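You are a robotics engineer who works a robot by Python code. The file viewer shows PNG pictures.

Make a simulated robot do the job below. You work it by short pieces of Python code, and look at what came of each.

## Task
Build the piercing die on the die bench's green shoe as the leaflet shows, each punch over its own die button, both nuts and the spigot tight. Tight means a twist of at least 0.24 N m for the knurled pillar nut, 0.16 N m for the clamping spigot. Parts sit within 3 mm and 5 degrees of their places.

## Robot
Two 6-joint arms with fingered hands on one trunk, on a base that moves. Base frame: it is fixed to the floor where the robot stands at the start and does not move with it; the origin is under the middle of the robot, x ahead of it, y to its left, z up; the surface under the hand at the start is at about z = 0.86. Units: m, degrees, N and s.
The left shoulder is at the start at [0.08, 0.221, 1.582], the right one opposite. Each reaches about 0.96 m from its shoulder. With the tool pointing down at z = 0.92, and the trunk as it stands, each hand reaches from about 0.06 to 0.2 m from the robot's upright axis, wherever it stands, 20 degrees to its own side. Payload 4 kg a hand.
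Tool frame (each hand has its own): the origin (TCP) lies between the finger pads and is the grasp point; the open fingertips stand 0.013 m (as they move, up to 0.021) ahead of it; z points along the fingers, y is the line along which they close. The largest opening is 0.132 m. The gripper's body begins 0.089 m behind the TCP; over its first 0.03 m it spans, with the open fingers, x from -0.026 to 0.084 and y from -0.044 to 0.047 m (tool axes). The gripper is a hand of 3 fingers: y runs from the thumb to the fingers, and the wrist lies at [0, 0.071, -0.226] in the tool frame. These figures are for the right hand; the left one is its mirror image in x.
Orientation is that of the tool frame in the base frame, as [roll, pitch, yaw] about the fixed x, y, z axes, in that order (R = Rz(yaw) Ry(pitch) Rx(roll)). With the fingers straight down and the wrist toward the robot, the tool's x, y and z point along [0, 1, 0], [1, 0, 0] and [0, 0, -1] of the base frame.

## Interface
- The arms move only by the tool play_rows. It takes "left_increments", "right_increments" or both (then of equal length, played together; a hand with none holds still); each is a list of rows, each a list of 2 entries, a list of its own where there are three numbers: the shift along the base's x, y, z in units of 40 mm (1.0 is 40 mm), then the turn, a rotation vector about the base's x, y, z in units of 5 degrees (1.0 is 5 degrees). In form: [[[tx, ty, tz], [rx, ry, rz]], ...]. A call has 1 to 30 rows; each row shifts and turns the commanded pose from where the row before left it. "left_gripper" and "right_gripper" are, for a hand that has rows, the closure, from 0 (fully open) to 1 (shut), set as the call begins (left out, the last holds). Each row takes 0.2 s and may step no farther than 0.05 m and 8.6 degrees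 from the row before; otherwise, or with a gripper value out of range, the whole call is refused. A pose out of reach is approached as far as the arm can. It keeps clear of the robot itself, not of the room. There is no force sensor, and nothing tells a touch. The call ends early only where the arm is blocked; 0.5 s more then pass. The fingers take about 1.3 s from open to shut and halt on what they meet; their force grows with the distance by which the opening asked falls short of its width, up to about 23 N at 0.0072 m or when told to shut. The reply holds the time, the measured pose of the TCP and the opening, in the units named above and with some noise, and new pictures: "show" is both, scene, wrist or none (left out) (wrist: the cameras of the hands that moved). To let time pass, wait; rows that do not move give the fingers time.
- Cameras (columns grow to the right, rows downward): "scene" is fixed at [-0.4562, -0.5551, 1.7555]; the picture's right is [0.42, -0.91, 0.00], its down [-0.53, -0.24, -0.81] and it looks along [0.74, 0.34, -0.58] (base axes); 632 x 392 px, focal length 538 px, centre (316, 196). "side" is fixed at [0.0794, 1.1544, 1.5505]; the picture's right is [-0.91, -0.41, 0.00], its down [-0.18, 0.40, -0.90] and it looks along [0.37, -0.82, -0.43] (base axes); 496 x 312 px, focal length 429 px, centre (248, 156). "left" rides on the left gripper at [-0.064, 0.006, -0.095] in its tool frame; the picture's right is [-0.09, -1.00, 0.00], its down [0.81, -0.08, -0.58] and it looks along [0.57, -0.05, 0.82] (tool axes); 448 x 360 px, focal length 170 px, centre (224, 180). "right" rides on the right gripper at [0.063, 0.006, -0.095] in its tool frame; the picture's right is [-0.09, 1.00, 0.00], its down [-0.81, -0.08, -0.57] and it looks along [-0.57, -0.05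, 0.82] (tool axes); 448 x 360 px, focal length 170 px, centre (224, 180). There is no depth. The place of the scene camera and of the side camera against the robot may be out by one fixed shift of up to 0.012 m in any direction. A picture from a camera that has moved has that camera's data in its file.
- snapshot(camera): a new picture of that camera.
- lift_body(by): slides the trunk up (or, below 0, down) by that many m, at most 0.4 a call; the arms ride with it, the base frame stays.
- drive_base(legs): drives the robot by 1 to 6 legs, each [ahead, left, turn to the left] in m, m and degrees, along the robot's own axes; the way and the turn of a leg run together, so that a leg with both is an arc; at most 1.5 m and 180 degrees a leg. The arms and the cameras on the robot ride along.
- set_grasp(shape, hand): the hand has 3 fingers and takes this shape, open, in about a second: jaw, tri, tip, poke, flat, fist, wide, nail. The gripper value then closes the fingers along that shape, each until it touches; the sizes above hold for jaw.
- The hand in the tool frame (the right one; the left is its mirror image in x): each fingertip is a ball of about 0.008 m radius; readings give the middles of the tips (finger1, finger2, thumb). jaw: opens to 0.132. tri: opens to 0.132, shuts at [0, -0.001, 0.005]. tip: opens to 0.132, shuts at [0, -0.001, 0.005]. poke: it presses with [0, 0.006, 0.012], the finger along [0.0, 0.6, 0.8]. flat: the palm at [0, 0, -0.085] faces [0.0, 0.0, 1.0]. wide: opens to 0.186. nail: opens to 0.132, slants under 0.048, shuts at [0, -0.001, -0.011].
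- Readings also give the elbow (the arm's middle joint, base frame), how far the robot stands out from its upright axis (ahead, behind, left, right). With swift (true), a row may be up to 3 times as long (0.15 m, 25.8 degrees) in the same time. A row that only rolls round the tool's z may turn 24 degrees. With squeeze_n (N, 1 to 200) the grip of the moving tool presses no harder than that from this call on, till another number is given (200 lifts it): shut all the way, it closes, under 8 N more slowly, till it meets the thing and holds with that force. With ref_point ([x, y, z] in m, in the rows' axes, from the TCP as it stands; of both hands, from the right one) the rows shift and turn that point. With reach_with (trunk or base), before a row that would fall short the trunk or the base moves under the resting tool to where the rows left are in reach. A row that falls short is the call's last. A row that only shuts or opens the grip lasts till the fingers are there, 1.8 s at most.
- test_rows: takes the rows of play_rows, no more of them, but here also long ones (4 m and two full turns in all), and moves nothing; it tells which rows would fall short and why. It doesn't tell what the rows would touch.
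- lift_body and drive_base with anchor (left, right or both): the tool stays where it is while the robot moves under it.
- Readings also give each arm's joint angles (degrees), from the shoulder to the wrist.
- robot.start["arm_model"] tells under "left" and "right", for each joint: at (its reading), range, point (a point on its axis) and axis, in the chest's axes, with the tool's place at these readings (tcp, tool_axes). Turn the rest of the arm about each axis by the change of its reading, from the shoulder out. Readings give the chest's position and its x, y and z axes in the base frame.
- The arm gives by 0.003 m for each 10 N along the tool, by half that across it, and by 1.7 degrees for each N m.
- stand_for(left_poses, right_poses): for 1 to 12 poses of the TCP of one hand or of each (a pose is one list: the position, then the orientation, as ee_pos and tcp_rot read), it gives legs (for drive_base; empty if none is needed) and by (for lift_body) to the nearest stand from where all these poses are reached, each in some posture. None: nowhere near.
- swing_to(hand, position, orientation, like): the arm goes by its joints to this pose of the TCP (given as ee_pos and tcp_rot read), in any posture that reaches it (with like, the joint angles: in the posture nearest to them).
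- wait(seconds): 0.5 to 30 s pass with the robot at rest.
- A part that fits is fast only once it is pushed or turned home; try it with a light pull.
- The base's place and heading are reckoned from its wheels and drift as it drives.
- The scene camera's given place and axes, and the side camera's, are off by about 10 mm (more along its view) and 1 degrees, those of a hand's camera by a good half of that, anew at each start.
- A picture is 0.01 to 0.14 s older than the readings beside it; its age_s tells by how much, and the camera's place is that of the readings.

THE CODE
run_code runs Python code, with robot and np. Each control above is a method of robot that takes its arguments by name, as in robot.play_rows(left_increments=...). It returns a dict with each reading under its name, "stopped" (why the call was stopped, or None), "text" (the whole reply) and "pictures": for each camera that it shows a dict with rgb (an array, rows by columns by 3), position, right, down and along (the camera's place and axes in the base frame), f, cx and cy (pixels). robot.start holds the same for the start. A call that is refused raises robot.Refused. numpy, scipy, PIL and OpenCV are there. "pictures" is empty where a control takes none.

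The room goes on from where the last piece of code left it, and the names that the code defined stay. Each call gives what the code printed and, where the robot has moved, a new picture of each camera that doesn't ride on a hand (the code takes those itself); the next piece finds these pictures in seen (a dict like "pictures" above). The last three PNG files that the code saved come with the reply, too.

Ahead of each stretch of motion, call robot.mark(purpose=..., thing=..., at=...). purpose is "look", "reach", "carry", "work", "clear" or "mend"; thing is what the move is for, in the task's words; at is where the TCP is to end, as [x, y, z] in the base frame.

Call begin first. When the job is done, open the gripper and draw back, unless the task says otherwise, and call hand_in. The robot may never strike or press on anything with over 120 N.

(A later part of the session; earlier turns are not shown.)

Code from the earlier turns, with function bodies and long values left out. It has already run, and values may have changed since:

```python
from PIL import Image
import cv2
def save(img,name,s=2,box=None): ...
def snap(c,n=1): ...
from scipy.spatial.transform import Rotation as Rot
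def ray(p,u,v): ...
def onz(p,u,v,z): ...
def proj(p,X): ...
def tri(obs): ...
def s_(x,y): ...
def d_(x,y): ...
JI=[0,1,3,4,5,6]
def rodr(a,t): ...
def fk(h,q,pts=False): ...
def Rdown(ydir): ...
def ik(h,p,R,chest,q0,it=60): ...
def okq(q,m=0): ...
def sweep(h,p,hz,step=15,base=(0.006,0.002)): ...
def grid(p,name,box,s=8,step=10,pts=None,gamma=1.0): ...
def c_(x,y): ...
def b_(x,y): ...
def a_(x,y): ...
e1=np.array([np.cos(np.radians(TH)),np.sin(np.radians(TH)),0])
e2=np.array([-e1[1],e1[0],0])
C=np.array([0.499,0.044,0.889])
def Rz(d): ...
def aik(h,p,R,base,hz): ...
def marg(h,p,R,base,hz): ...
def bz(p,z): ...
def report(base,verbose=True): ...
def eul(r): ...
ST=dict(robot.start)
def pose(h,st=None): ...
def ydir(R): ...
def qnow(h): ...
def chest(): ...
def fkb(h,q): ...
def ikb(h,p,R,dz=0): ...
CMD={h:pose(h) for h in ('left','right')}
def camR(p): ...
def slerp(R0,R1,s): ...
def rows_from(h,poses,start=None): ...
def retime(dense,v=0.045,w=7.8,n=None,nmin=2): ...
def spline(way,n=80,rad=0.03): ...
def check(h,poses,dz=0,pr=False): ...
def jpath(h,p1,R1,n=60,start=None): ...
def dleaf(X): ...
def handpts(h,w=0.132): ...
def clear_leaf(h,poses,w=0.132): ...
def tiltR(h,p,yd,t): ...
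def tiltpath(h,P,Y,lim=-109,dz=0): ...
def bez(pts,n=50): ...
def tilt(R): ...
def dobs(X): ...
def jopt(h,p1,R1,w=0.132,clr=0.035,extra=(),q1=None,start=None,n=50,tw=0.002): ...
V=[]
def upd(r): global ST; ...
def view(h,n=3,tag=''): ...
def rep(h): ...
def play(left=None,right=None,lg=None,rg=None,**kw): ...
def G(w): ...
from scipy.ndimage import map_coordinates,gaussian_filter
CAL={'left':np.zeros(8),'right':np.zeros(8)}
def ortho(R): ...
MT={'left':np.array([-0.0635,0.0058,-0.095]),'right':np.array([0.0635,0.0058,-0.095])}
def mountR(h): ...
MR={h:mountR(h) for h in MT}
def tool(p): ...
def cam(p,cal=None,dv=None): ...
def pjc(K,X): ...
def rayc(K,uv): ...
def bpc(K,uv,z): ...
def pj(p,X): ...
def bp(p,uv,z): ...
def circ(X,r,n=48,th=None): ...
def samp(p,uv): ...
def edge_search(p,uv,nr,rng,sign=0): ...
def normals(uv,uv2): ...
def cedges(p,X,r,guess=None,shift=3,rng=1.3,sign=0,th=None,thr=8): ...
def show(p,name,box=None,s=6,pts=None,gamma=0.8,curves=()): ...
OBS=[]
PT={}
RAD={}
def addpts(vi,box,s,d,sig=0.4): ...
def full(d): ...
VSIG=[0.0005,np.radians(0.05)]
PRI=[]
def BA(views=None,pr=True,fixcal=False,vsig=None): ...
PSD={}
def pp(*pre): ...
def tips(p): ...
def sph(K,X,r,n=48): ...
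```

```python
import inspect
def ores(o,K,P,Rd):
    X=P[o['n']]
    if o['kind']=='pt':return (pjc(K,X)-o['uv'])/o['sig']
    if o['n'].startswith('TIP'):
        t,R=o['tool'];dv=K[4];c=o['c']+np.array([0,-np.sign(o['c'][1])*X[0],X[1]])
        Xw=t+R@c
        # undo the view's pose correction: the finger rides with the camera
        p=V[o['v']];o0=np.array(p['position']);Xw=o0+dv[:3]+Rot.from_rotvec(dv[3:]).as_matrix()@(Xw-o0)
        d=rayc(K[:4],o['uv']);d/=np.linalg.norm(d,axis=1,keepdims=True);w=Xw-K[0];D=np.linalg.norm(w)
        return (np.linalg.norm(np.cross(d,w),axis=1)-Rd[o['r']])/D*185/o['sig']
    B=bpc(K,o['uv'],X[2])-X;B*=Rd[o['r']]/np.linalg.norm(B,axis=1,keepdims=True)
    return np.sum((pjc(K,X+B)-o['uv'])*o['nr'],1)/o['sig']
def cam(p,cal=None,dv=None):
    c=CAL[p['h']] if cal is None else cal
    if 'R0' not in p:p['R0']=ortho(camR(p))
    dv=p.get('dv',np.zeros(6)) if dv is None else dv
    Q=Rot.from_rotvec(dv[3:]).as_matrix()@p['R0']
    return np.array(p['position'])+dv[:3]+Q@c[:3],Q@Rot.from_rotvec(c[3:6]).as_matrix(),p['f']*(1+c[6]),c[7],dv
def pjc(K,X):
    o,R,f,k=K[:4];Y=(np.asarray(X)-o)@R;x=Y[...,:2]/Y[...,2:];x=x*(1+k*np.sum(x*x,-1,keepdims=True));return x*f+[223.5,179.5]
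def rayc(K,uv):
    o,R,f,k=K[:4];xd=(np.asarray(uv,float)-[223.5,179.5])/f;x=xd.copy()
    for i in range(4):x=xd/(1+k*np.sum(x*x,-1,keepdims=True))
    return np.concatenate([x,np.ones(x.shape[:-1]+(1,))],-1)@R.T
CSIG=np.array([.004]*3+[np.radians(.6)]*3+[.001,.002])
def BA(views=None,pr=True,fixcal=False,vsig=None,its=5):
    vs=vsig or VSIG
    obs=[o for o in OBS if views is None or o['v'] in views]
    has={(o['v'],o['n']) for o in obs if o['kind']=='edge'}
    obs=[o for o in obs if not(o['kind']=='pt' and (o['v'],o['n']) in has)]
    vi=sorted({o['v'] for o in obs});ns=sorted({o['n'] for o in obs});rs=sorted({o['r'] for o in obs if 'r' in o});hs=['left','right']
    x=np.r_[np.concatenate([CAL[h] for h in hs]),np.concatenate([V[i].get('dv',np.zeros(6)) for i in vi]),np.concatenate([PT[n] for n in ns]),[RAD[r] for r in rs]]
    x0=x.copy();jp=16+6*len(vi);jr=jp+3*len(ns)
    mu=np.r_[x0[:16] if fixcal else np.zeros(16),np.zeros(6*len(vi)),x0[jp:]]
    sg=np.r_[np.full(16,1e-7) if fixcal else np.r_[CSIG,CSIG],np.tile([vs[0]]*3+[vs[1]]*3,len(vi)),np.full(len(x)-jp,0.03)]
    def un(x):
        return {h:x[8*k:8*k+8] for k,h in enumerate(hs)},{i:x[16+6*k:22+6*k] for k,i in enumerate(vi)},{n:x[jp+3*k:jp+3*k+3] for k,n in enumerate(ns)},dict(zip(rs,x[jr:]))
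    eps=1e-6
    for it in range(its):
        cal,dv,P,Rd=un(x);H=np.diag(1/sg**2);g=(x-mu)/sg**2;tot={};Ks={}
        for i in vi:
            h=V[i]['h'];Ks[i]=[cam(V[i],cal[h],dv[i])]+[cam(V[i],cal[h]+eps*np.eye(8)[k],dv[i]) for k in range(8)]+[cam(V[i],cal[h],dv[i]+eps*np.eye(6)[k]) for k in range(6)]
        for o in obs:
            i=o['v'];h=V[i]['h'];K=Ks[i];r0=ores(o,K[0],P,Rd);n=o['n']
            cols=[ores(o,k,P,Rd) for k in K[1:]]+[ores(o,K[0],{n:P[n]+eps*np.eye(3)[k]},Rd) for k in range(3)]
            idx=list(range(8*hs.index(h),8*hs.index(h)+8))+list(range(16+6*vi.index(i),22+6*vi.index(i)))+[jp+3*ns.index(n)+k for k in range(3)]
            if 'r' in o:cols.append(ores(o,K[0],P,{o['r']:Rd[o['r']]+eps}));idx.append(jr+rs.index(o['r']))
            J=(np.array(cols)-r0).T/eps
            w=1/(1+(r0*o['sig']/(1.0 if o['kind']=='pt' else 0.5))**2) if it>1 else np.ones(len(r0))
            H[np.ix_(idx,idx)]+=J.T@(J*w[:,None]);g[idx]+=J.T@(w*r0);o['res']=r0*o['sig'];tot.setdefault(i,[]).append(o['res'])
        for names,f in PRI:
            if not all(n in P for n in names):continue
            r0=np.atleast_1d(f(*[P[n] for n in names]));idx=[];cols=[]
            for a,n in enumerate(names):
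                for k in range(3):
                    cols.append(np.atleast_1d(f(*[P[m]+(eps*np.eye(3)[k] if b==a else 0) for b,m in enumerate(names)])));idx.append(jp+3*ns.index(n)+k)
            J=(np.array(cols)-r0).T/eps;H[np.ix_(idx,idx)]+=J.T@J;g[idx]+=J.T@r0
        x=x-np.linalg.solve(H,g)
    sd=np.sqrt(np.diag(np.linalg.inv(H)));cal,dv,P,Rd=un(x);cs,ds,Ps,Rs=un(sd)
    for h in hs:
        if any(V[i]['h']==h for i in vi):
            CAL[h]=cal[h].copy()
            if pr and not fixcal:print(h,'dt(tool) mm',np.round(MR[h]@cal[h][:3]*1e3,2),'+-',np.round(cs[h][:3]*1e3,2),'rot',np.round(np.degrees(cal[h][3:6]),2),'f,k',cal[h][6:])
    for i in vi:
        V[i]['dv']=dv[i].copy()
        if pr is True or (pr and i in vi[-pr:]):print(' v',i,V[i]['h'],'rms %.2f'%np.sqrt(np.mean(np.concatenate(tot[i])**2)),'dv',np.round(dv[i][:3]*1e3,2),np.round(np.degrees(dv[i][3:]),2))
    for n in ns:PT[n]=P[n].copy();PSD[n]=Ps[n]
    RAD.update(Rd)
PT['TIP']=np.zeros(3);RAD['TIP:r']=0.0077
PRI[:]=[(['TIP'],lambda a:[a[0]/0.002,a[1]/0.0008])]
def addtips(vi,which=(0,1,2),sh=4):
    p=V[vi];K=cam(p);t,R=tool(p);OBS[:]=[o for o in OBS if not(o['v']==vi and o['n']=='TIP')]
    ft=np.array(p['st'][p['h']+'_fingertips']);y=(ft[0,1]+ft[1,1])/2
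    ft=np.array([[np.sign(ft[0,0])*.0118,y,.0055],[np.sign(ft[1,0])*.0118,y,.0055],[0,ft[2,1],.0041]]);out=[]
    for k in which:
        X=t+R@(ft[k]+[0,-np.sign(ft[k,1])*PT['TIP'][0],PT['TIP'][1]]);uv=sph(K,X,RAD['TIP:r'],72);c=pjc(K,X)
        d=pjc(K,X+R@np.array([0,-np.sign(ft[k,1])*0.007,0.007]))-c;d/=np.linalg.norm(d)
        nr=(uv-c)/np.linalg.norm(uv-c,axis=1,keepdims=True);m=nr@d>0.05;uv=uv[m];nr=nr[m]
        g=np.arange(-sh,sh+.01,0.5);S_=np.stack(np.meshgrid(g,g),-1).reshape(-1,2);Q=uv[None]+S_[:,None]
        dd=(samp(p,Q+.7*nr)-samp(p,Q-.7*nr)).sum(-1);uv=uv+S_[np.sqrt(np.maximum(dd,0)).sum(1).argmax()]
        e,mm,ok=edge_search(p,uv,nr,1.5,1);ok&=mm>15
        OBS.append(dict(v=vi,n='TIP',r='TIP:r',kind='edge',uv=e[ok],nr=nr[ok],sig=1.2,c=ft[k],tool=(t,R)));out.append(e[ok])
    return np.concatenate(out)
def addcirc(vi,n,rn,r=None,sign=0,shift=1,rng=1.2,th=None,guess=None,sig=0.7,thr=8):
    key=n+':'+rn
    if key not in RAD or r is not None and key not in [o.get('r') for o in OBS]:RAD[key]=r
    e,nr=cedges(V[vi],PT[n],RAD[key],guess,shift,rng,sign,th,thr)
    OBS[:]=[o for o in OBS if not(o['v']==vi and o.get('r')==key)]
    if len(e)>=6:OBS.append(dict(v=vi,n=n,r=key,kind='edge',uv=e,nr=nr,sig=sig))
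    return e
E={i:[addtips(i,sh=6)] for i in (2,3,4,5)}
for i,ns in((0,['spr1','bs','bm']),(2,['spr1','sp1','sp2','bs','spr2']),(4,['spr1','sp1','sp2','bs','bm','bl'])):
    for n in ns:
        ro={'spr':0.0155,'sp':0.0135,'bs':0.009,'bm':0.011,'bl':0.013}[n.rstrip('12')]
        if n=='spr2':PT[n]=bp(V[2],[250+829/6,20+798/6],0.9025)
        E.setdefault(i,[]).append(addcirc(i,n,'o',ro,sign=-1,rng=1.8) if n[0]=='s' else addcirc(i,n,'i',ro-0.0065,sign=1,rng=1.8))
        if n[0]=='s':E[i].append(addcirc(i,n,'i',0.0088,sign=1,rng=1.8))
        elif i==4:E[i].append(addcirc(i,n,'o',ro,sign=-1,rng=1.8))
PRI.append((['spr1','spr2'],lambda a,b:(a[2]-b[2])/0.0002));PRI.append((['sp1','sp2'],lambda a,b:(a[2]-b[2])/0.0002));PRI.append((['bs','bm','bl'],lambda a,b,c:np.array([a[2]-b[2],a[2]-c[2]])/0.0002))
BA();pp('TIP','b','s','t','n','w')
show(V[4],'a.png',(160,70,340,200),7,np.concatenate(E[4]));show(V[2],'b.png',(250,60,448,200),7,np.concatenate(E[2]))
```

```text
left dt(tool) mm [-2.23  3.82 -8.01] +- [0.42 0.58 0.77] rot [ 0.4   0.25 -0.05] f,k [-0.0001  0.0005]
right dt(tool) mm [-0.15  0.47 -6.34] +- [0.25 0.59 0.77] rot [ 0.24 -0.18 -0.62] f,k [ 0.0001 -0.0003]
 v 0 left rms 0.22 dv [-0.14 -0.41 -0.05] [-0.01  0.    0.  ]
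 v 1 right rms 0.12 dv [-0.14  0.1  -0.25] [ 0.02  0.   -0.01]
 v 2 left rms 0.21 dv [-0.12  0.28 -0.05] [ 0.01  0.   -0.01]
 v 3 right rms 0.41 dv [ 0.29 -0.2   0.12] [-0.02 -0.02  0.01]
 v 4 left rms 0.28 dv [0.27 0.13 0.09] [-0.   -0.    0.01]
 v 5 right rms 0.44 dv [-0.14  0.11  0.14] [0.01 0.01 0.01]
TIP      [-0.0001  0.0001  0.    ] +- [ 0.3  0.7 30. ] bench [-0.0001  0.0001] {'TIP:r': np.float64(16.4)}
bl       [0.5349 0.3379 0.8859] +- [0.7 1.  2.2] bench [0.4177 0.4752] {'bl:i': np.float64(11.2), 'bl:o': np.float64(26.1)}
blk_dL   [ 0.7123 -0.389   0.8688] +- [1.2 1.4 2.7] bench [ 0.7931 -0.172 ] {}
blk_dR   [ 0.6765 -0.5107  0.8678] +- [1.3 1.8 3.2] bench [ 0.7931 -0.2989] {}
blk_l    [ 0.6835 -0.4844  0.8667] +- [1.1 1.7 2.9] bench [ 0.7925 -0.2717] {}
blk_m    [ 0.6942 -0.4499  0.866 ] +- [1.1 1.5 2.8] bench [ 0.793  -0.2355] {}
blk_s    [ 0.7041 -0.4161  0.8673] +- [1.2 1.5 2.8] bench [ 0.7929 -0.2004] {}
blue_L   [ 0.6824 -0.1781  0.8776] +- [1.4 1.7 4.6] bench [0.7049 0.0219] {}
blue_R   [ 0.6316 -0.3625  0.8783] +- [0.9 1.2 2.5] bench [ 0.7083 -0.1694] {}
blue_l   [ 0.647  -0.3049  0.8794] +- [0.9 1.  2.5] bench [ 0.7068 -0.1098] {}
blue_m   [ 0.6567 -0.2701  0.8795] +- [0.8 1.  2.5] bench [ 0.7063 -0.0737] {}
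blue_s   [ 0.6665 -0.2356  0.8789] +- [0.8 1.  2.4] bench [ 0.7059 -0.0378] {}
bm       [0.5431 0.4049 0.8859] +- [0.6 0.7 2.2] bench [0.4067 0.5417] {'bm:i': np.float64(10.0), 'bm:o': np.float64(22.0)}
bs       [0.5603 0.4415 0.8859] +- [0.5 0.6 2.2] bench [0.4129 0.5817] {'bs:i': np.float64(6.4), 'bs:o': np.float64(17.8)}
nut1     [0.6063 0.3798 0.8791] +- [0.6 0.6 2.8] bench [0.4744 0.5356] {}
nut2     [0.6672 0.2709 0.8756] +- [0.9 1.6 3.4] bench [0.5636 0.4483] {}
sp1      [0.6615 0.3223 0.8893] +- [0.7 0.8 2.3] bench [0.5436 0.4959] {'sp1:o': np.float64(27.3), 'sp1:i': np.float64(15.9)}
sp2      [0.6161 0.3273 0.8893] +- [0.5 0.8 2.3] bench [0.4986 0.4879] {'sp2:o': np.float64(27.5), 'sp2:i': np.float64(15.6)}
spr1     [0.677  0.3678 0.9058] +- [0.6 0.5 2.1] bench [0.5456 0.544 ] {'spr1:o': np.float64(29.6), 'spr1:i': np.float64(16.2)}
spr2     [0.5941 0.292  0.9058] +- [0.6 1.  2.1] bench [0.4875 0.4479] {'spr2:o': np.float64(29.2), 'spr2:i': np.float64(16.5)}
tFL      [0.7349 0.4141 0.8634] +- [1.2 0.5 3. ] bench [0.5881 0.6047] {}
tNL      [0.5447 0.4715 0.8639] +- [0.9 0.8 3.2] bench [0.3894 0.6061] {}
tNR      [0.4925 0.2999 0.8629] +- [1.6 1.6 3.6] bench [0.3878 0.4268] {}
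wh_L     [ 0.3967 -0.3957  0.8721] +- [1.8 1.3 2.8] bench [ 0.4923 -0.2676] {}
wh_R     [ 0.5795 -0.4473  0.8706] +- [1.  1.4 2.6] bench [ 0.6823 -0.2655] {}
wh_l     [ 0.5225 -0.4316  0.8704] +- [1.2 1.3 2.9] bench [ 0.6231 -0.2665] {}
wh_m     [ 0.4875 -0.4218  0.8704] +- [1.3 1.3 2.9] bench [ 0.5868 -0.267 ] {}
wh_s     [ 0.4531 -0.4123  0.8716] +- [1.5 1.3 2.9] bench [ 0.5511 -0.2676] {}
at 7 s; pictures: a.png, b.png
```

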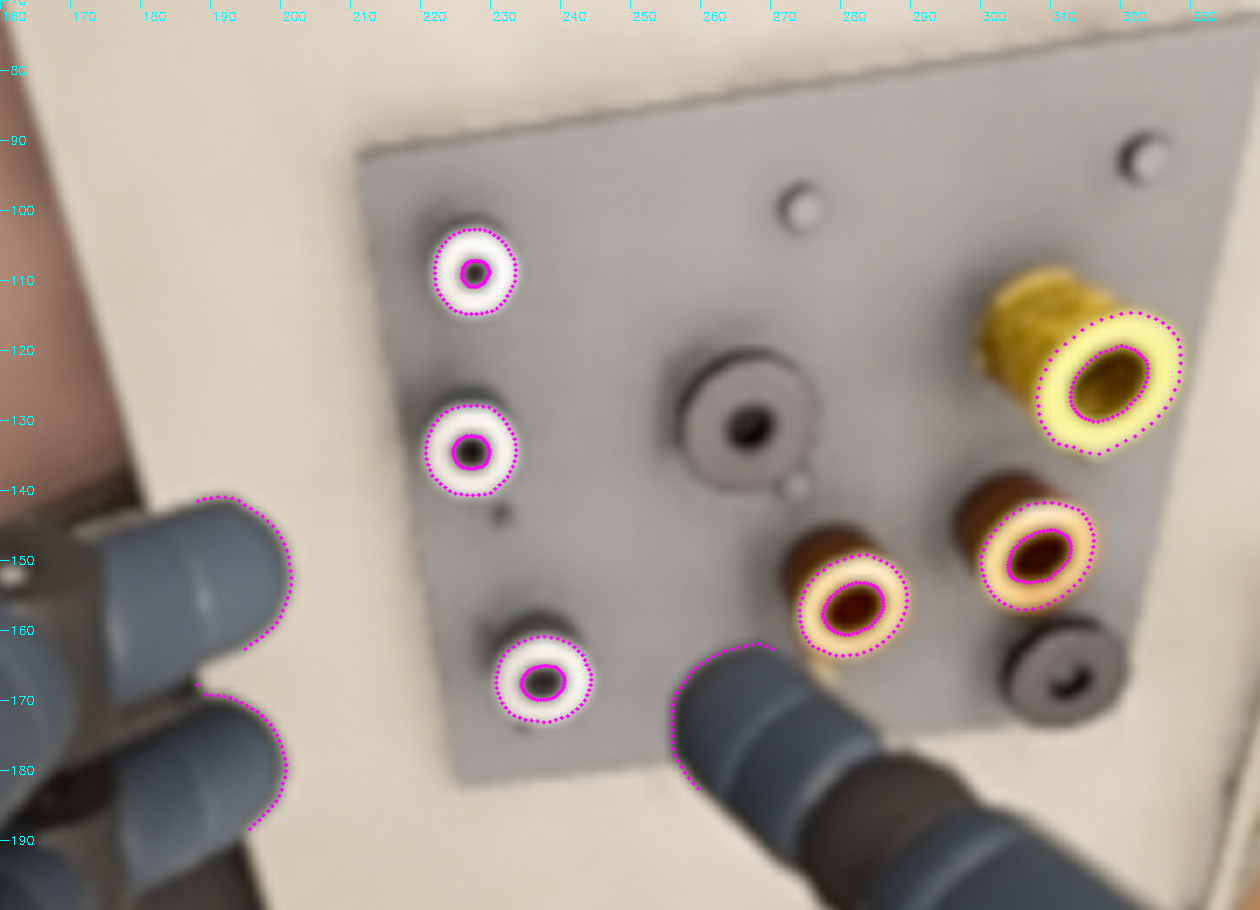

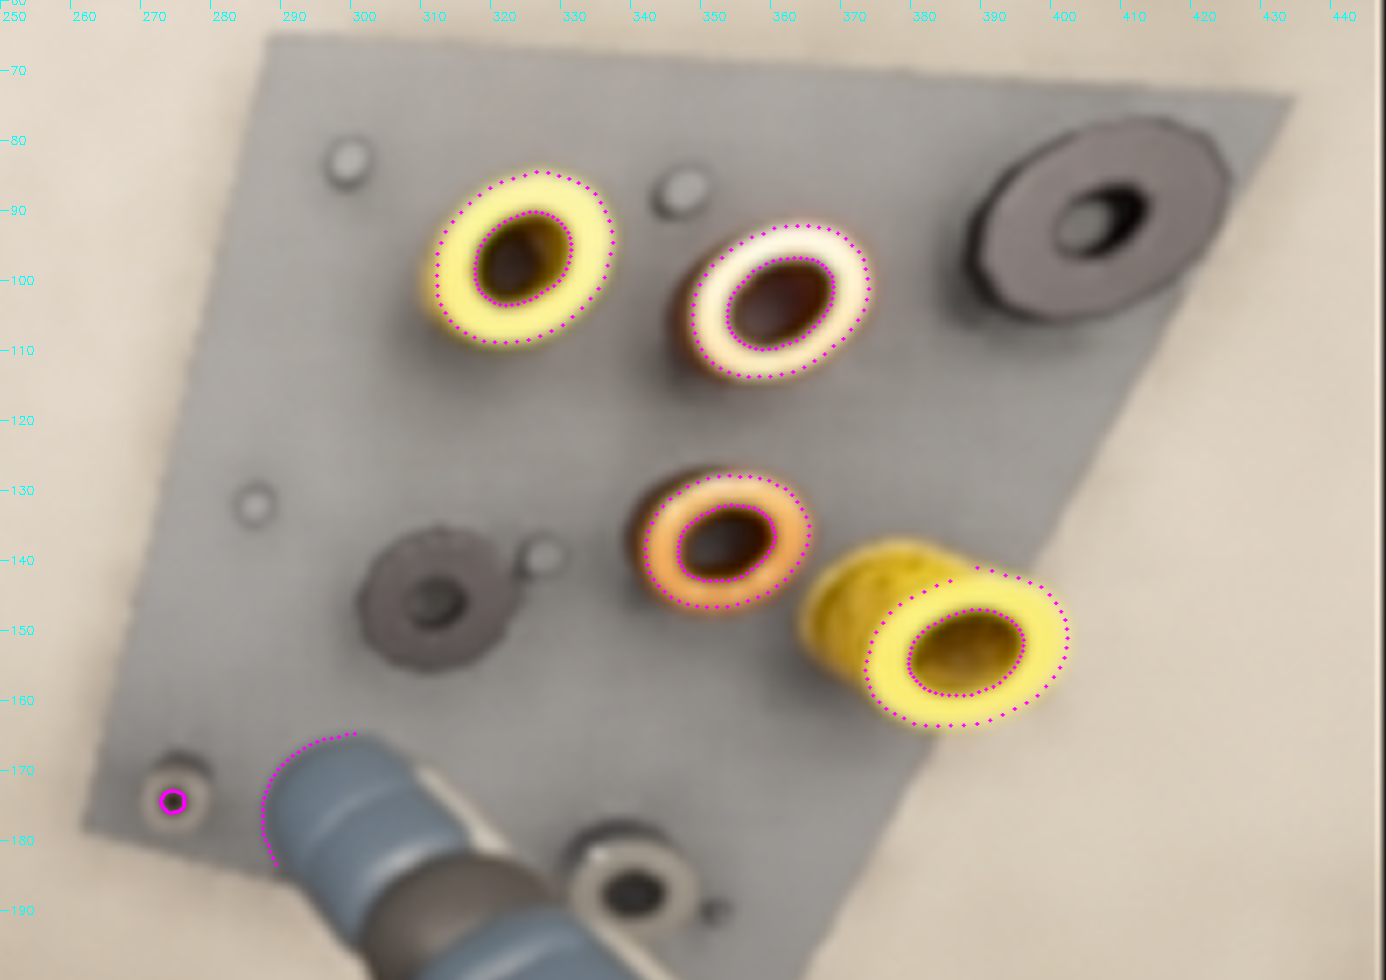

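```python
def toolv(p):
    t,R=tool(p);dv=p.get('dv',np.zeros(6));o=np.array(p['position']);Q=Rot.from_rotvec(dv[3:]).as_matrix()
    return o+dv[:3]+Q@(t-o),Q@R
def rebase(p): CMD[p['h']]=tool(p)
def look(h,tag='',n=3,reb=True):
    p=view(h,n,tag);t,R=tool(p);c,Rc=CMD[h]
    print('view',p['i'],h,'tool',t,'ydir %.2f tilt %.2f'%(ydir(R),tilt(R)),'off cmd mm',np.round((t-c)*1e3,2),'deg',np.round(np.degrees(Rot.from_matrix(R@Rc.T).as_rotvec()),2))
    if reb:rebase(p)
    return p
def go(h,way,g=None,v=0.045,w=7.8,rad=0.03,n=None,**kw):
    ps=retime(spline([CMD[h]]+[(np.array(a,float),b) for a,b in way],rad=rad),v,w,n)
    m=check(h,ps)
    if m<1:print('margin',m)
    if h=='left':return play(left=ps,lg=g,**kw)
    return play(right=ps,rg=g,**kw)
def yoff(r): return ((r+.008)-np.sqrt((r+.008)**2-.0118**2))/2-0.0005
def over(X,R,r,dz): return np.array(X)-R[:,1]*yoff(r)+[0,0,dz]
rebase(V[4]);rebase(V[5])
R=Rdown(152)
go('left',[(over(PT['bs'],R,0.009,0.04),R)],G(0.036))
p=look('left','over bs')
E=[addtips(p['i'],sh=2)]
for n in('bs','bm'):E+=[addcirc(p['i'],n,'o',sign=-1,shift=3,rng=1.5),addcirc(p['i'],n,'i',sign=1,shift=3,rng=1.5)]
show(p,'a.png',pts=np.concatenate(E))
```

```text
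left t=8.5 pos [0.5625 0.4434 0.9285] err mm [0.5 2.8 2.6] deg [-0.18  0.09 -0.1 ] w 0.0363 q [ 31.4  18.6  63.6  37.9 -64.7 109.1] chest z 1.5823
view 6 left tool [0.5634 0.4428 0.9265] ydir 152.04 tilt 0.16 off cmd mm [1.39 2.2  0.56] deg [-0.11  0.11  0.04]
at 9 s; pictures: scene, side, a.png
```

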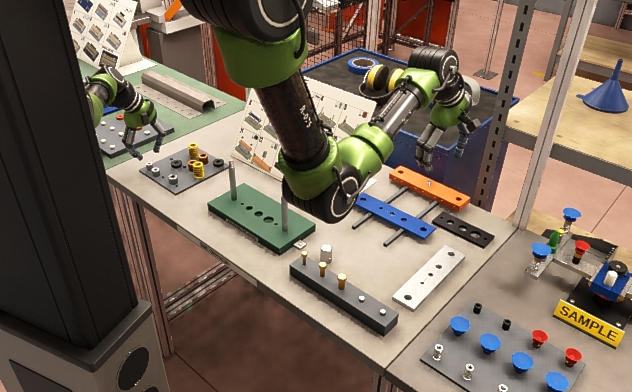

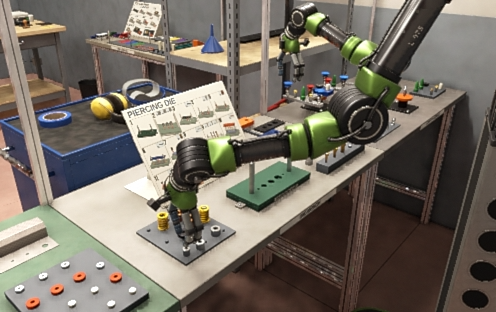

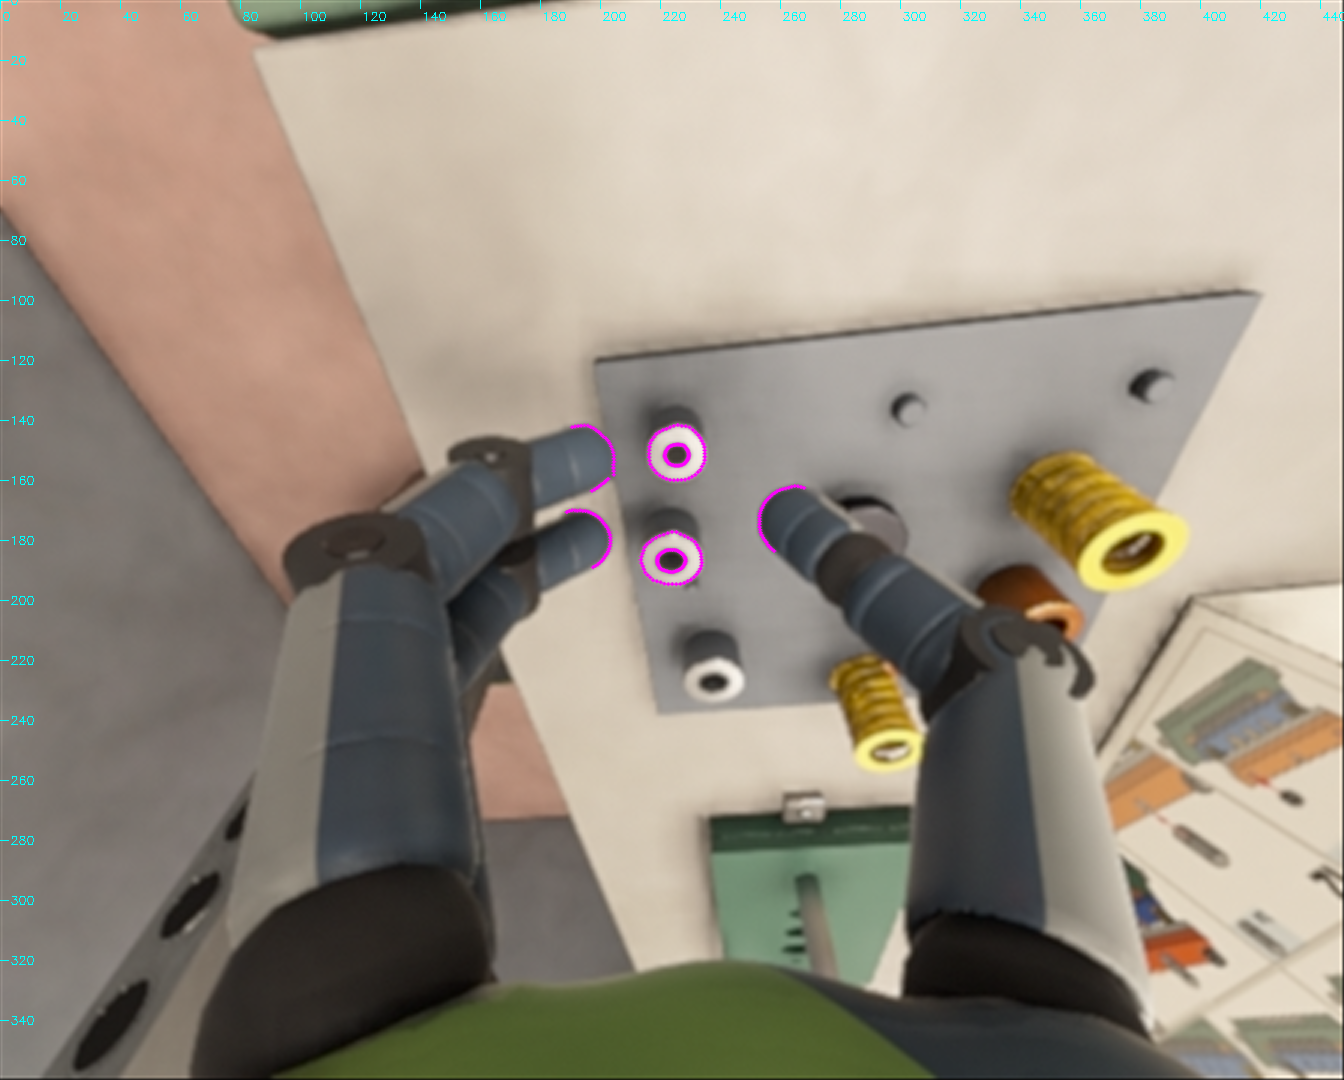

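```python
addpts(6,(0,0),3,dict(tNL=(594,359),tFL=(1262,294),tNR=(657,714),pinA=(1158,385),pinB=(911,410)),0.6)
for n in('bl',):addcirc(6,n,'o',sign=-1,shift=3,rng=1.5),addcirc(6,n,'i',sign=1,shift=3,rng=1.5)
addcirc(6,'spr1','o',sign=-1,shift=3,rng=1.5);addcirc(6,'spr2','o',sign=-1,shift=3,rng=1.5)
BA(vsig=[0.0012,np.radians(0.1)]);pp('TIP','bs','bm','bl ','s','t')
for p in V:
    if p['h']=='left':
        st=p['st'];q=np.array([st['left_joint angles'][j] for j in JI]);T,A=fk('left',q);Ac=np.array(st['chest axes']).T
        print(p['i'],'fk-cam',np.round((np.array(st['chest position'])+Ac@T-tool(p)[0])*1e3,1),'read-cam',np.round((pose('left',st)[0]-tool(p)[0])*1e3,1),st['chest position'],st['chest axes'][2])
```

```text
left dt(tool) mm [-2.4   3.69 -7.39] +- [0.42 0.54 0.79] rot [0.29 0.18 0.05] f,k [0.     0.0004]
right dt(tool) mm [-0.04  0.49 -5.96] +- [0.38 0.68 0.76] rot [ 0.22 -0.18 -0.58] f,k [ 0.     -0.0001]
 v 0 left rms 0.19 dv [-0.26 -0.59 -0.2 ] [ 0.01 -0.01  0.02]
 v 1 right rms 0.11 dv [-0.18  0.14 -0.52] [ 0.04  0.01 -0.02]
 v 2 left rms 0.22 dv [ 0.23  0.5  -0.12] [ 0.01 -0.01 -0.03]
 v 3 right rms 0.40 dv [ 0.48 -0.29  0.21] [-0.02 -0.02  0.01]
 v 4 left rms 0.29 dv [1.01 0.57 0.31] [ 0.01 -0.    0.03]
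 v 5 right rms 0.44 dv [-0.3   0.14  0.33] [0.01 0.01 0.02]
 v 6 left rms 0.35 dv [-0.98 -0.49 -0.02] [ 0.   -0.01 -0.03]
TIP      [-0.      0.0005  0.    ] +- [ 0.2  0.7 30. ] bench [-0.0002  0.0004] {'TIP:r': np.float64(16.4)}
bm       [0.5438 0.4055 0.8874] +- [0.8 0.8 1.9] bench [0.4072 0.5425] {'bm:i': np.float64(9.8), 'bm:o': np.float64(21.7)}
bs       [0.561  0.442  0.8874] +- [0.8 0.7 1.9] bench [0.4134 0.5824] {'bs:i': np.float64(6.8), 'bs:o': np.float64(17.7)}
sp1      [0.6614 0.3234 0.8909] +- [0.8 1.1 2. ] bench [0.5432 0.4969] {'sp1:o': np.float64(27.1), 'sp1:i': np.float64(15.8)}
sp2      [0.6163 0.3284 0.8908] +- [0.8 1.  2. ] bench [0.4985 0.489 ] {'sp2:o': np.float64(27.3), 'sp2:i': np.float64(15.5)}
spr1     [0.6768 0.3685 0.9069] +- [0.8 0.8 1.8] bench [0.5452 0.5446] {'spr1:o': np.float64(29.3), 'spr1:i': np.float64(16.1)}
spr2     [0.5944 0.2933 0.9069] +- [0.8 1.2 1.8] bench [0.4874 0.4492] {'spr2:o': np.float64(29.0), 'spr2:i': np.float64(16.4)}
tFL      [0.7339 0.4143 0.8662] +- [1.1 0.8 2.2] bench [0.5871 0.6046] {}
tNL      [0.5454 0.4719 0.8649] +- [0.9 0.8 2.6] bench [0.3899 0.6067] {}
tNR      [0.4935 0.3017 0.8656] +- [1.4 1.6 2.5] bench [0.3882 0.4288] {}
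0 fk-cam [-6.  -1.8  3.3] read-cam [-2.6 -0.7 -0.1] [0.006, 0.0019, 1.5818] [0.0039, 0.001, 1.0]
2 fk-cam [-3.2 -0.5  5. ] read-cam [0.5 1.8 1.6] [0.0063, 0.0007, 1.5827] [0.0035, 0.0006, 1.0]
4 fk-cam [-4.8 -0.1  3.7] read-cam [0.4 1.5 1.9] [0.0036, -0.0003, 1.5823] [0.0027, 0.0002, 1.0]
6 fk-cam [-4.7 -1.6  4.2] read-cam [-0.9  0.6  2. ] [0.0037, 0.0, 1.5823] [0.0027, 0.0003, 1.0]
at 9 s; pictures: none, as the robot has not moved
```

```python
RAWOFF={'left':np.zeros(3),'right':np.zeros(3)}   # CMD - cumulative raw command
for p in V[:6]:p['raw']=p['cmd'][0].copy();p['free']=p['i']>1
RAWOFF['right']=tool(V[5])[0]-V[5]['cmd'][0]
V[6]['raw']=V[6]['cmd'][0]-(tool(V[4])[0]-V[4]['cmd'][0]);V[6]['free']=True
RAWOFF['left']=CMD['left'][0]-V[6]['raw']
def setcmd(h,t,R=None):
    RAWOFF[h]=RAWOFF[h]+(t-CMD[h][0]);CMD[h]=(np.array(t),CMD[h][1] if R is None else R)
def rebase(p,rot=True):
    t,R=toolv(p);setcmd(p['h'],t,R if rot else None)
def dvprior(p):
    t,R=tool(p);m,Rm=pose(p['h'],p['st']);return np.r_[(m-t)/2,Rot.from_matrix(Rm@R.T).as_rotvec()/2]
def look(h,tag='',n=3,free=True):
    p=view(h,n,tag);p['raw']=CMD[h][0]-RAWOFF[h];p['free']=free;p['dv']=dvprior(p);t,R=toolv(p);c,Rc=CMD[h]
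    print('view',p['i'],h,'tool',t,'ydir %.2f tilt %.2f'%(ydir(R),tilt(R)),'off cmd mm',np.round((t-c)*1e3,2),'deg',np.round(np.degrees(Rot.from_matrix(R@Rc.T).as_rotvec()),2))
    return p
VSIG=[0.00075,np.radians(0.07)]
def BA(views=None,pr=2,fixcal=False,its=5):
    vs=VSIG
    obs=[o for o in OBS if views is None or o['v'] in views]
    has={(o['v'],o['n']) for o in obs if o['kind']=='edge'}
    obs=[o for o in obs if not(o['kind']=='pt' and (o['v'],o['n']) in has)]
    vi=sorted(set(range(len(V))) if views is None else set(views));ns=sorted({o['n'] for o in obs});rs=sorted({o['r'] for o in obs if 'r' in o});hs=['left','right']
    x=np.r_[np.concatenate([CAL[h] for h in hs]),np.concatenate([V[i].get('dv',np.zeros(6)) for i in vi]),np.concatenate([PT[n] for n in ns]),[RAD[r] for r in rs]]
    x0=x.copy();jp=16+6*len(vi);jr=jp+3*len(ns)
    mu=np.r_[x0[:16] if fixcal else np.zeros(16),np.concatenate([dvprior(V[i]) for i in vi]),x0[jp:]]
    sg=np.r_[np.full(16,1e-7) if fixcal else np.r_[CSIG,CSIG],np.tile([vs[0]]*3+[vs[1]]*3,len(vi)),np.full(len(x)-jp,0.03)]
    def un(x):
        return {h:x[8*k:8*k+8] for k,h in enumerate(hs)},{i:x[16+6*k:22+6*k] for k,i in enumerate(vi)},{n:x[jp+3*k:jp+3*k+3] for k,n in enumerate(ns)},dict(zip(rs,x[jr:]))
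    eps=1e-6;links=[]
    for h in hs:
        f=[i for i in vi if V[i]['h']==h and V[i]['free']]
        for i,j in zip(f[:-1],f[1:]):
            (ti,Ri),(tj,Rj)=tool(V[i]),tool(V[j]);d=V[j]['raw']-V[i]['raw']
            s=0.00025+0.002*np.linalg.norm(d)+0.0006*Rot.from_matrix(Ri@Rj.T).magnitude()+(0.003 if V[j].get('jump') else 0)
            links.append((vi.index(i),vi.index(j),d-(tj-ti),s))
    for it in range(its):
        cal,dv,P,Rd=un(x);H=np.diag(1/sg**2);g=(x-mu)/sg**2;tot={};Ks={}
        for a,b,d,s in links:
            for k in range(3):
                ia,ib=16+6*a+k,16+6*b+k;r0=x[ib]-x[ia]-d[k];w=1/s**2/(1+(r0/s/3)**2 if it>1 else 1)
                H[ia,ia]+=w;H[ib,ib]+=w;H[ia,ib]-=w;H[ib,ia]-=w;g[ib]+=w*r0;g[ia]-=w*r0
        for i in {o['v'] for o in obs}:
            h=V[i]['h'];Ks[i]=[cam(V[i],cal[h],dv[i])]+[cam(V[i],cal[h]+eps*np.eye(8)[k],dv[i]) for k in range(8)]+[cam(V[i],cal[h],dv[i]+eps*np.eye(6)[k]) for k in range(6)]
        for o in obs:
            i=o['v'];h=V[i]['h'];K=Ks[i];r0=ores(o,K[0],P,Rd);n=o['n']
            cols=[ores(o,k,P,Rd) for k in K[1:]]+[ores(o,K[0],{n:P[n]+eps*np.eye(3)[k]},Rd) for k in range(3)]
            idx=list(range(8*hs.index(h),8*hs.index(h)+8))+list(range(16+6*vi.index(i),22+6*vi.index(i)))+[jp+3*ns.index(n)+k for k in range(3)]
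            if 'r' in o:cols.append(ores(o,K[0],P,{o['r']:Rd[o['r']]+eps}));idx.append(jr+rs.index(o['r']))
            J=(np.array(cols)-r0).T/eps
            w=1/(1+(r0*o['sig']/(1.0 if o['kind']=='pt' else 0.5))**2) if it>1 else np.ones(len(r0))
            H[np.ix_(idx,idx)]+=J.T@(J*w[:,None]);g[idx]+=J.T@(w*r0);o['res']=r0*o['sig'];tot.setdefault(i,[]).append(o['res'])
        for names,f in PRI:
            if not all(n in P for n in names):continue
            r0=np.atleast_1d(f(*[P[n] for n in names]));idx=[];cols=[]
            for a,n in enumerate(names):
                for k in range(3):
                    cols.append(np.atleast_1d(f(*[P[m]+(eps*np.eye(3)[k] if b==a else 0) for b,m in enumerate(names)])));idx.append(jp+3*ns.index(n)+k)
            J=(np.array(cols)-r0).T/eps;H[np.ix_(idx,idx)]+=J.T@J;g[idx]+=J.T@r0
        x=x-np.linalg.solve(H,g)
    sd=np.sqrt(np.diag(np.linalg.inv(H)));cal,dv,P,Rd=un(x);cs,ds,Ps,Rs=un(sd)
    for h in hs:
        if any(V[i]['h']==h for i in vi):
            CAL[h]=cal[h].copy()
            if pr and not fixcal:print(h,'dt(tool) mm',np.round(MR[h]@cal[h][:3]*1e3,2),'+-',np.round(cs[h][:3]*1e3,2),'rot',np.round(np.degrees(cal[h][3:6]),2),'f,k',cal[h][6:])
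    for i in vi:
        V[i]['dv']=dv[i].copy()
        if pr and i in vi[-pr:]:print(' v',i,V[i]['h'],'rms %.2f'%(np.sqrt(np.mean(np.concatenate(tot[i])**2)) if i in tot else 0),'dv',np.round(dv[i][:3]*1e3,2),np.round(np.degrees(dv[i][3:]),2),'true-raw',np.round((toolv(V[i])[0]-V[i]['raw'])*1e3,2))
    for n in ns:PT[n]=P[n].copy();PSD[n]=Ps[n]
    RAD.update(Rd)
BA(pr=7);pp('bs','bm','t');rebase(V[6]);print(CMD['left'][0])
R=Rdown(152);tg=over(PT['bs'],R,0.009,0.0)
print(tg)
go('left',[(tg+[0,0,0.018],R),(tg,R)],v=0.02,rad=0.01)
p=look('left','at bs');show(p,'a.png',(160,110,300,230),8,curves=[pj(p,circ(PT['bs'],0.009))]+[sph(cam(p),X,0.008) for X in tips(p)])
```

```text
left dt(tool) mm [-2.4   3.76 -6.84] +- [0.34 0.49 0.72] rot [0.2  0.2  0.03] f,k [0.0002 0.0002]
right dt(tool) mm [-0.14  0.68 -5.6 ] +- [0.29 0.62 0.72] rot [ 0.21 -0.27 -0.59] f,k [ 0.     -0.0001]
 v 0 left rms 0.19 dv [-0.78 -0.64  0.12] [ 0.03  0.02 -0.05] true-raw [1.91 0.06 0.29]
 v 1 right rms 0.11 dv [-0.47  0.09 -1.06] [0.01 0.02 0.  ] true-raw [0.26 0.07 0.63]
 v 2 left rms 0.22 dv [-0.01  1.01  0.7 ] [-0.06 -0.02 -0.04] true-raw [ 0.28 -0.87  1.75]
 v 3 right rms 0.40 dv [ 0.07 -0.17 -0.42] [-0.03  0.01  0.02] true-raw [-3.94 -1.24  2.32]
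 v 4 left rms 0.30 dv [0.58 1.38 1.06] [-0.03 -0.07  0.  ] true-raw [ 0.2  -1.19  2.11]
 v 5 right rms 0.44 dv [-0.98  0.09  0.21] [0.01 0.06 0.12] true-raw [-4.24 -2.13  2.49]
 v 6 left rms 0.35 dv [-1.09 -0.13  0.79] [-0.01 -0.01 -0.08] true-raw [-0.26 -0.44  2.41]
bm       [0.5436 0.4058 0.8881] +- [0.5 0.6 1.2] bench [0.4069 0.5428] {'bm:i': np.float64(9.8), 'bm:o': np.float64(21.7)}
bs       [0.5607 0.4423 0.8881] +- [0.5 0.5 1.2] bench [0.413  0.5826] {'bs:i': np.float64(6.8), 'bs:o': np.float64(17.6)}
tFL      [0.7333 0.4146 0.867 ] +- [0.8 0.6 1.5] bench [0.5864 0.6048] {}
tNL      [0.5452 0.4722 0.8658] +- [0.7 0.6 1.9] bench [0.3897 0.6069] {}
tNR      [0.4932 0.3019 0.8663] +- [1.1 1.2 1.9] bench [0.3879 0.4289] {}
[0.5622 0.4427 0.9273]
[0.5624 0.4414 0.8881]
left t=9.9 pos [0.5623 0.4406 0.8889] err mm [-0.1 -0.8  0.8] deg [-0.09  0.05 -0.1 ] w 0.0363 q [ 31.2  20.8  53.4  40.7 -58.3 103.6] chest z 1.5823
view 7 left tool [0.5623 0.4408 0.8892] ydir 151.90 tilt 0.13 off cmd mm [-0.07 -0.59  1.11] deg [-0.13  0.03 -0.1 ]
at 10 s; pictures: scene, side, a.png
```

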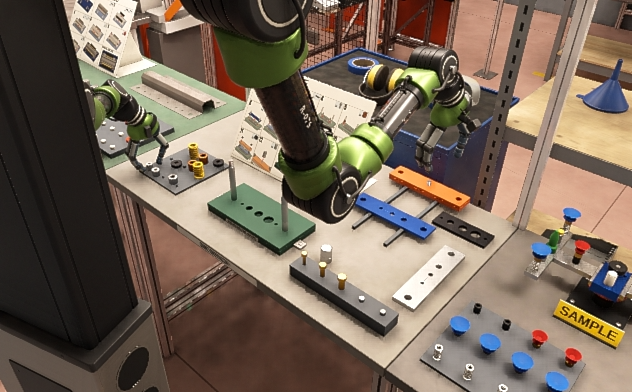

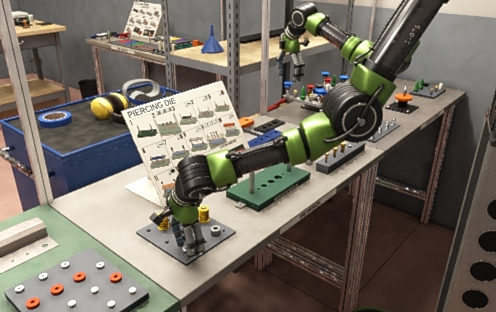

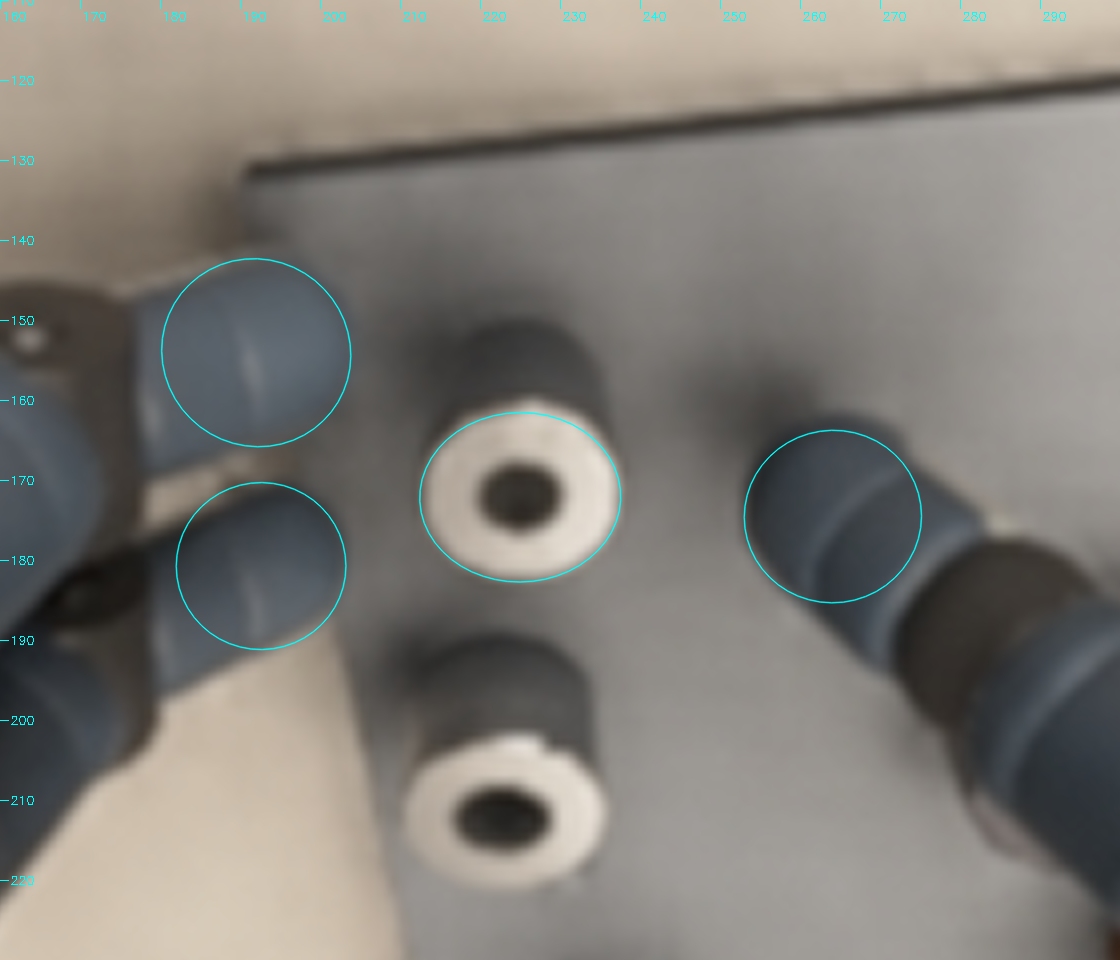

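```python
for n in('bs','bm'):addcirc(7,n,'o',sign=-1,shift=2,rng=1.5),addcirc(7,n,'i',sign=1,shift=2,rng=1.5)
addpts(7,(160,110),8,dict(tNL=(247,181)),0.8)
BA(pr=1);pp('bs','bm')
def hold(h,g,rows=1,**kw):
    ps=[CMD[h]]*rows
    return play(left=ps,lg=g,**kw) if h=='left' else play(right=ps,rg=g,**kw)
def intool(p,X): t,R=toolv(p);return (np.asarray(X)-t)@R
print('in tool',intool(V[7],PT['bs']))
hold('left',1.0,squeeze_n=10);print(ST['left_fingertips'])
p=look('left','grip bs',free=False);show(p,'a.png',(160,110,300,230),8,curves=[pj(p,circ(PT['bs'],0.009)),pj(p,circ(PT['bs']-[0,0,0.02],0.009))])
```

```text
left dt(tool) mm [-2.25  3.68 -6.84] +- [0.33 0.49 0.71] rot [0.27 0.17 0.04] f,k [0.0002 0.0002]
right dt(tool) mm [-0.15  0.68 -5.54] +- [0.29 0.62 0.71] rot [ 0.21 -0.27 -0.59] f,k [ 0.     -0.0001]
 v 7 left rms 0.32 dv [-0.17 -0.25 -0.84] [-0.    0.03  0.  ] true-raw [-0.51 -1.21  3.07]
bm       [0.5436 0.4059 0.8878] +- [0.4 0.5 1. ] bench [0.4069 0.5429] {'bm:i': np.float64(9.9), 'bm:o': np.float64(21.6)}
bs       [0.5608 0.4424 0.8877] +- [0.4 0.4 1. ] bench [0.413  0.5828] {'bs:i': np.float64(7.1), 'bs:o': np.float64(17.6)}
in tool [-0.001   0.0021  0.001 ]
left t=12.0 pos [0.5624 0.4406 0.8888] err mm [ 0.  -0.8  0.7] deg [-0.09  0.05 -0.1 ] w 0.0095 q [ 31.2  20.8  53.4  40.6 -58.3 103.6] chest z 1.5823
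[[-0.0115, 0.0124, 0.0047], [0.0124, 0.0108, 0.0052], [-0.0007, -0.0128, 0.0045]]
view 8 left tool [0.5624 0.4408 0.8891] ydir 151.89 tilt 0.12 off cmd mm [ 0.03 -0.64  1.01] deg [-0.12  0.04 -0.11]
at 12 s; pictures: scene, side, a.png
```

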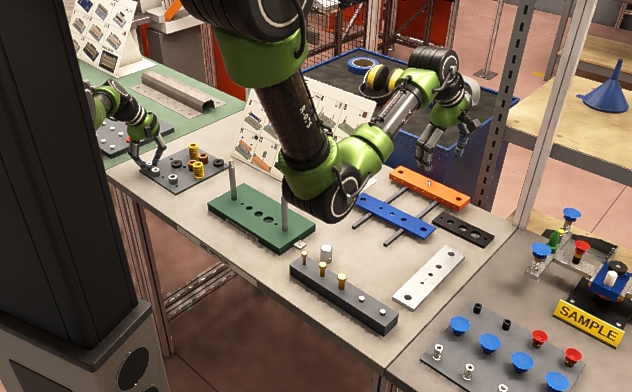

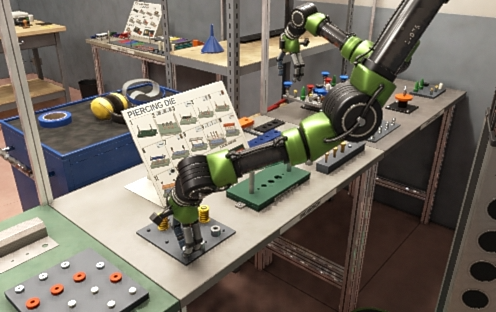

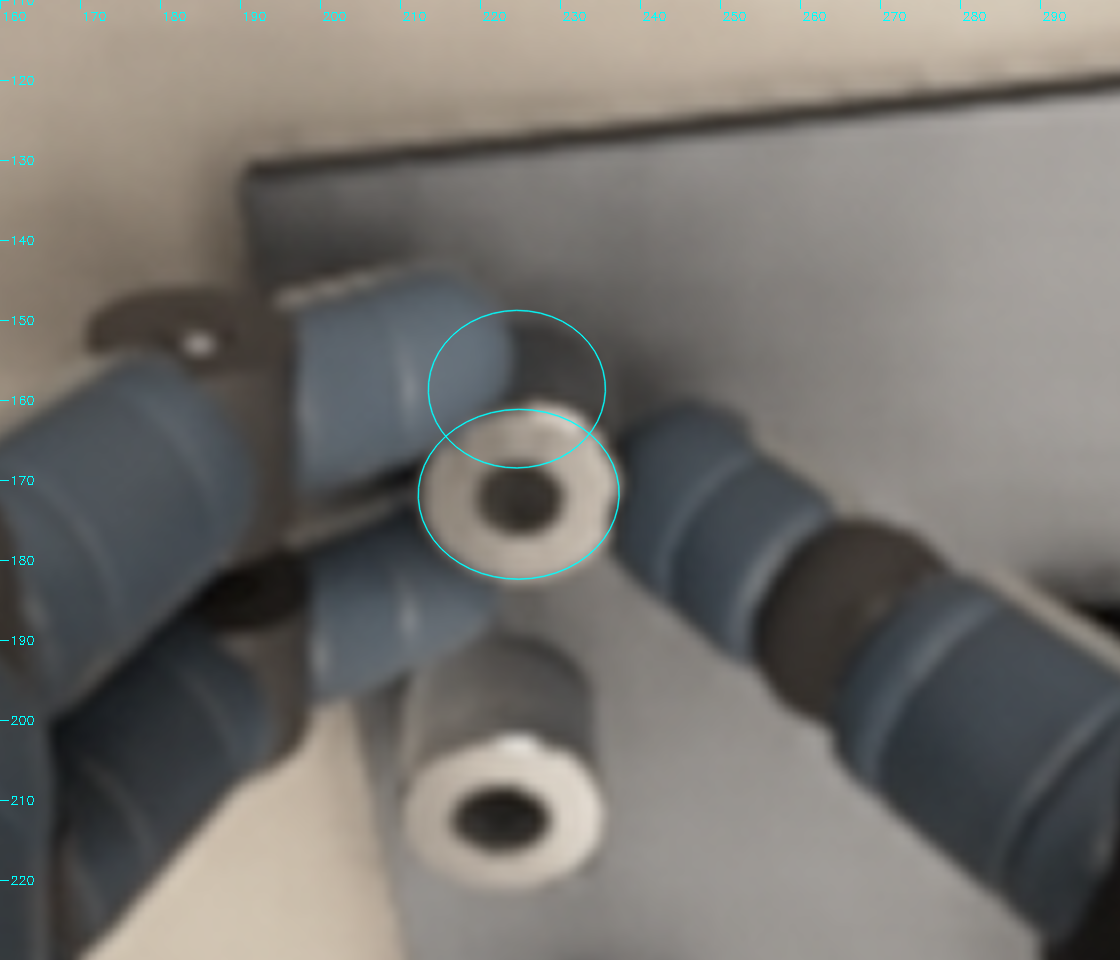

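```python
PT['Hs']=C+0.036*e2
robot.mark(purpose='carry',thing='small die button',at=(PT['Hs']+[0,0,0.012]).tolist())
p0,R0=CMD['left'];R=Rdown(124)
go('left',[(p0+[0,0,0.022],R0)],v=0.012)
tg=over(PT['Hs'],R,0.009,0.155)
go('left',[(p0+[-0.01,-0.03,0.15],slerp(R0,R,0.2)),(tg,R)],rad=0.07)
print(ST['left_fingertips'])
p=look('left','above shoe');show(p,'a.png')
```

```text
left t=13.4 pos [0.5625 0.4395 0.9102] err mm [ 0.1 -1.9  0.1] deg [-0.09  0.05 -0.1 ] w 0.0094 q [ 31.2  19.2  59.6  38.9 -61.9 107. ] chest z 1.5823
left t=17.3 pos [0.5101 0.0764 1.0441] err mm [-0.1 -0.6  0.1] deg [ 0.06 -0.44  0.3 ] w 0.0095 q [-12.5   2.9 103.5  26.9 -76.3 137.2] chest z 1.5832
[[-0.0115, 0.0124, 0.0047], [0.0124, 0.0108, 0.0052], [-0.0005, -0.0121, 0.003]]
view 9 left tool [0.5102 0.0764 1.0441] ydir 124.26 tilt 0.37 off cmd mm [-0.04 -0.61  0.09] deg [ 0.07 -0.36  0.26]
at 17 s; pictures: scene, side, a.png
```

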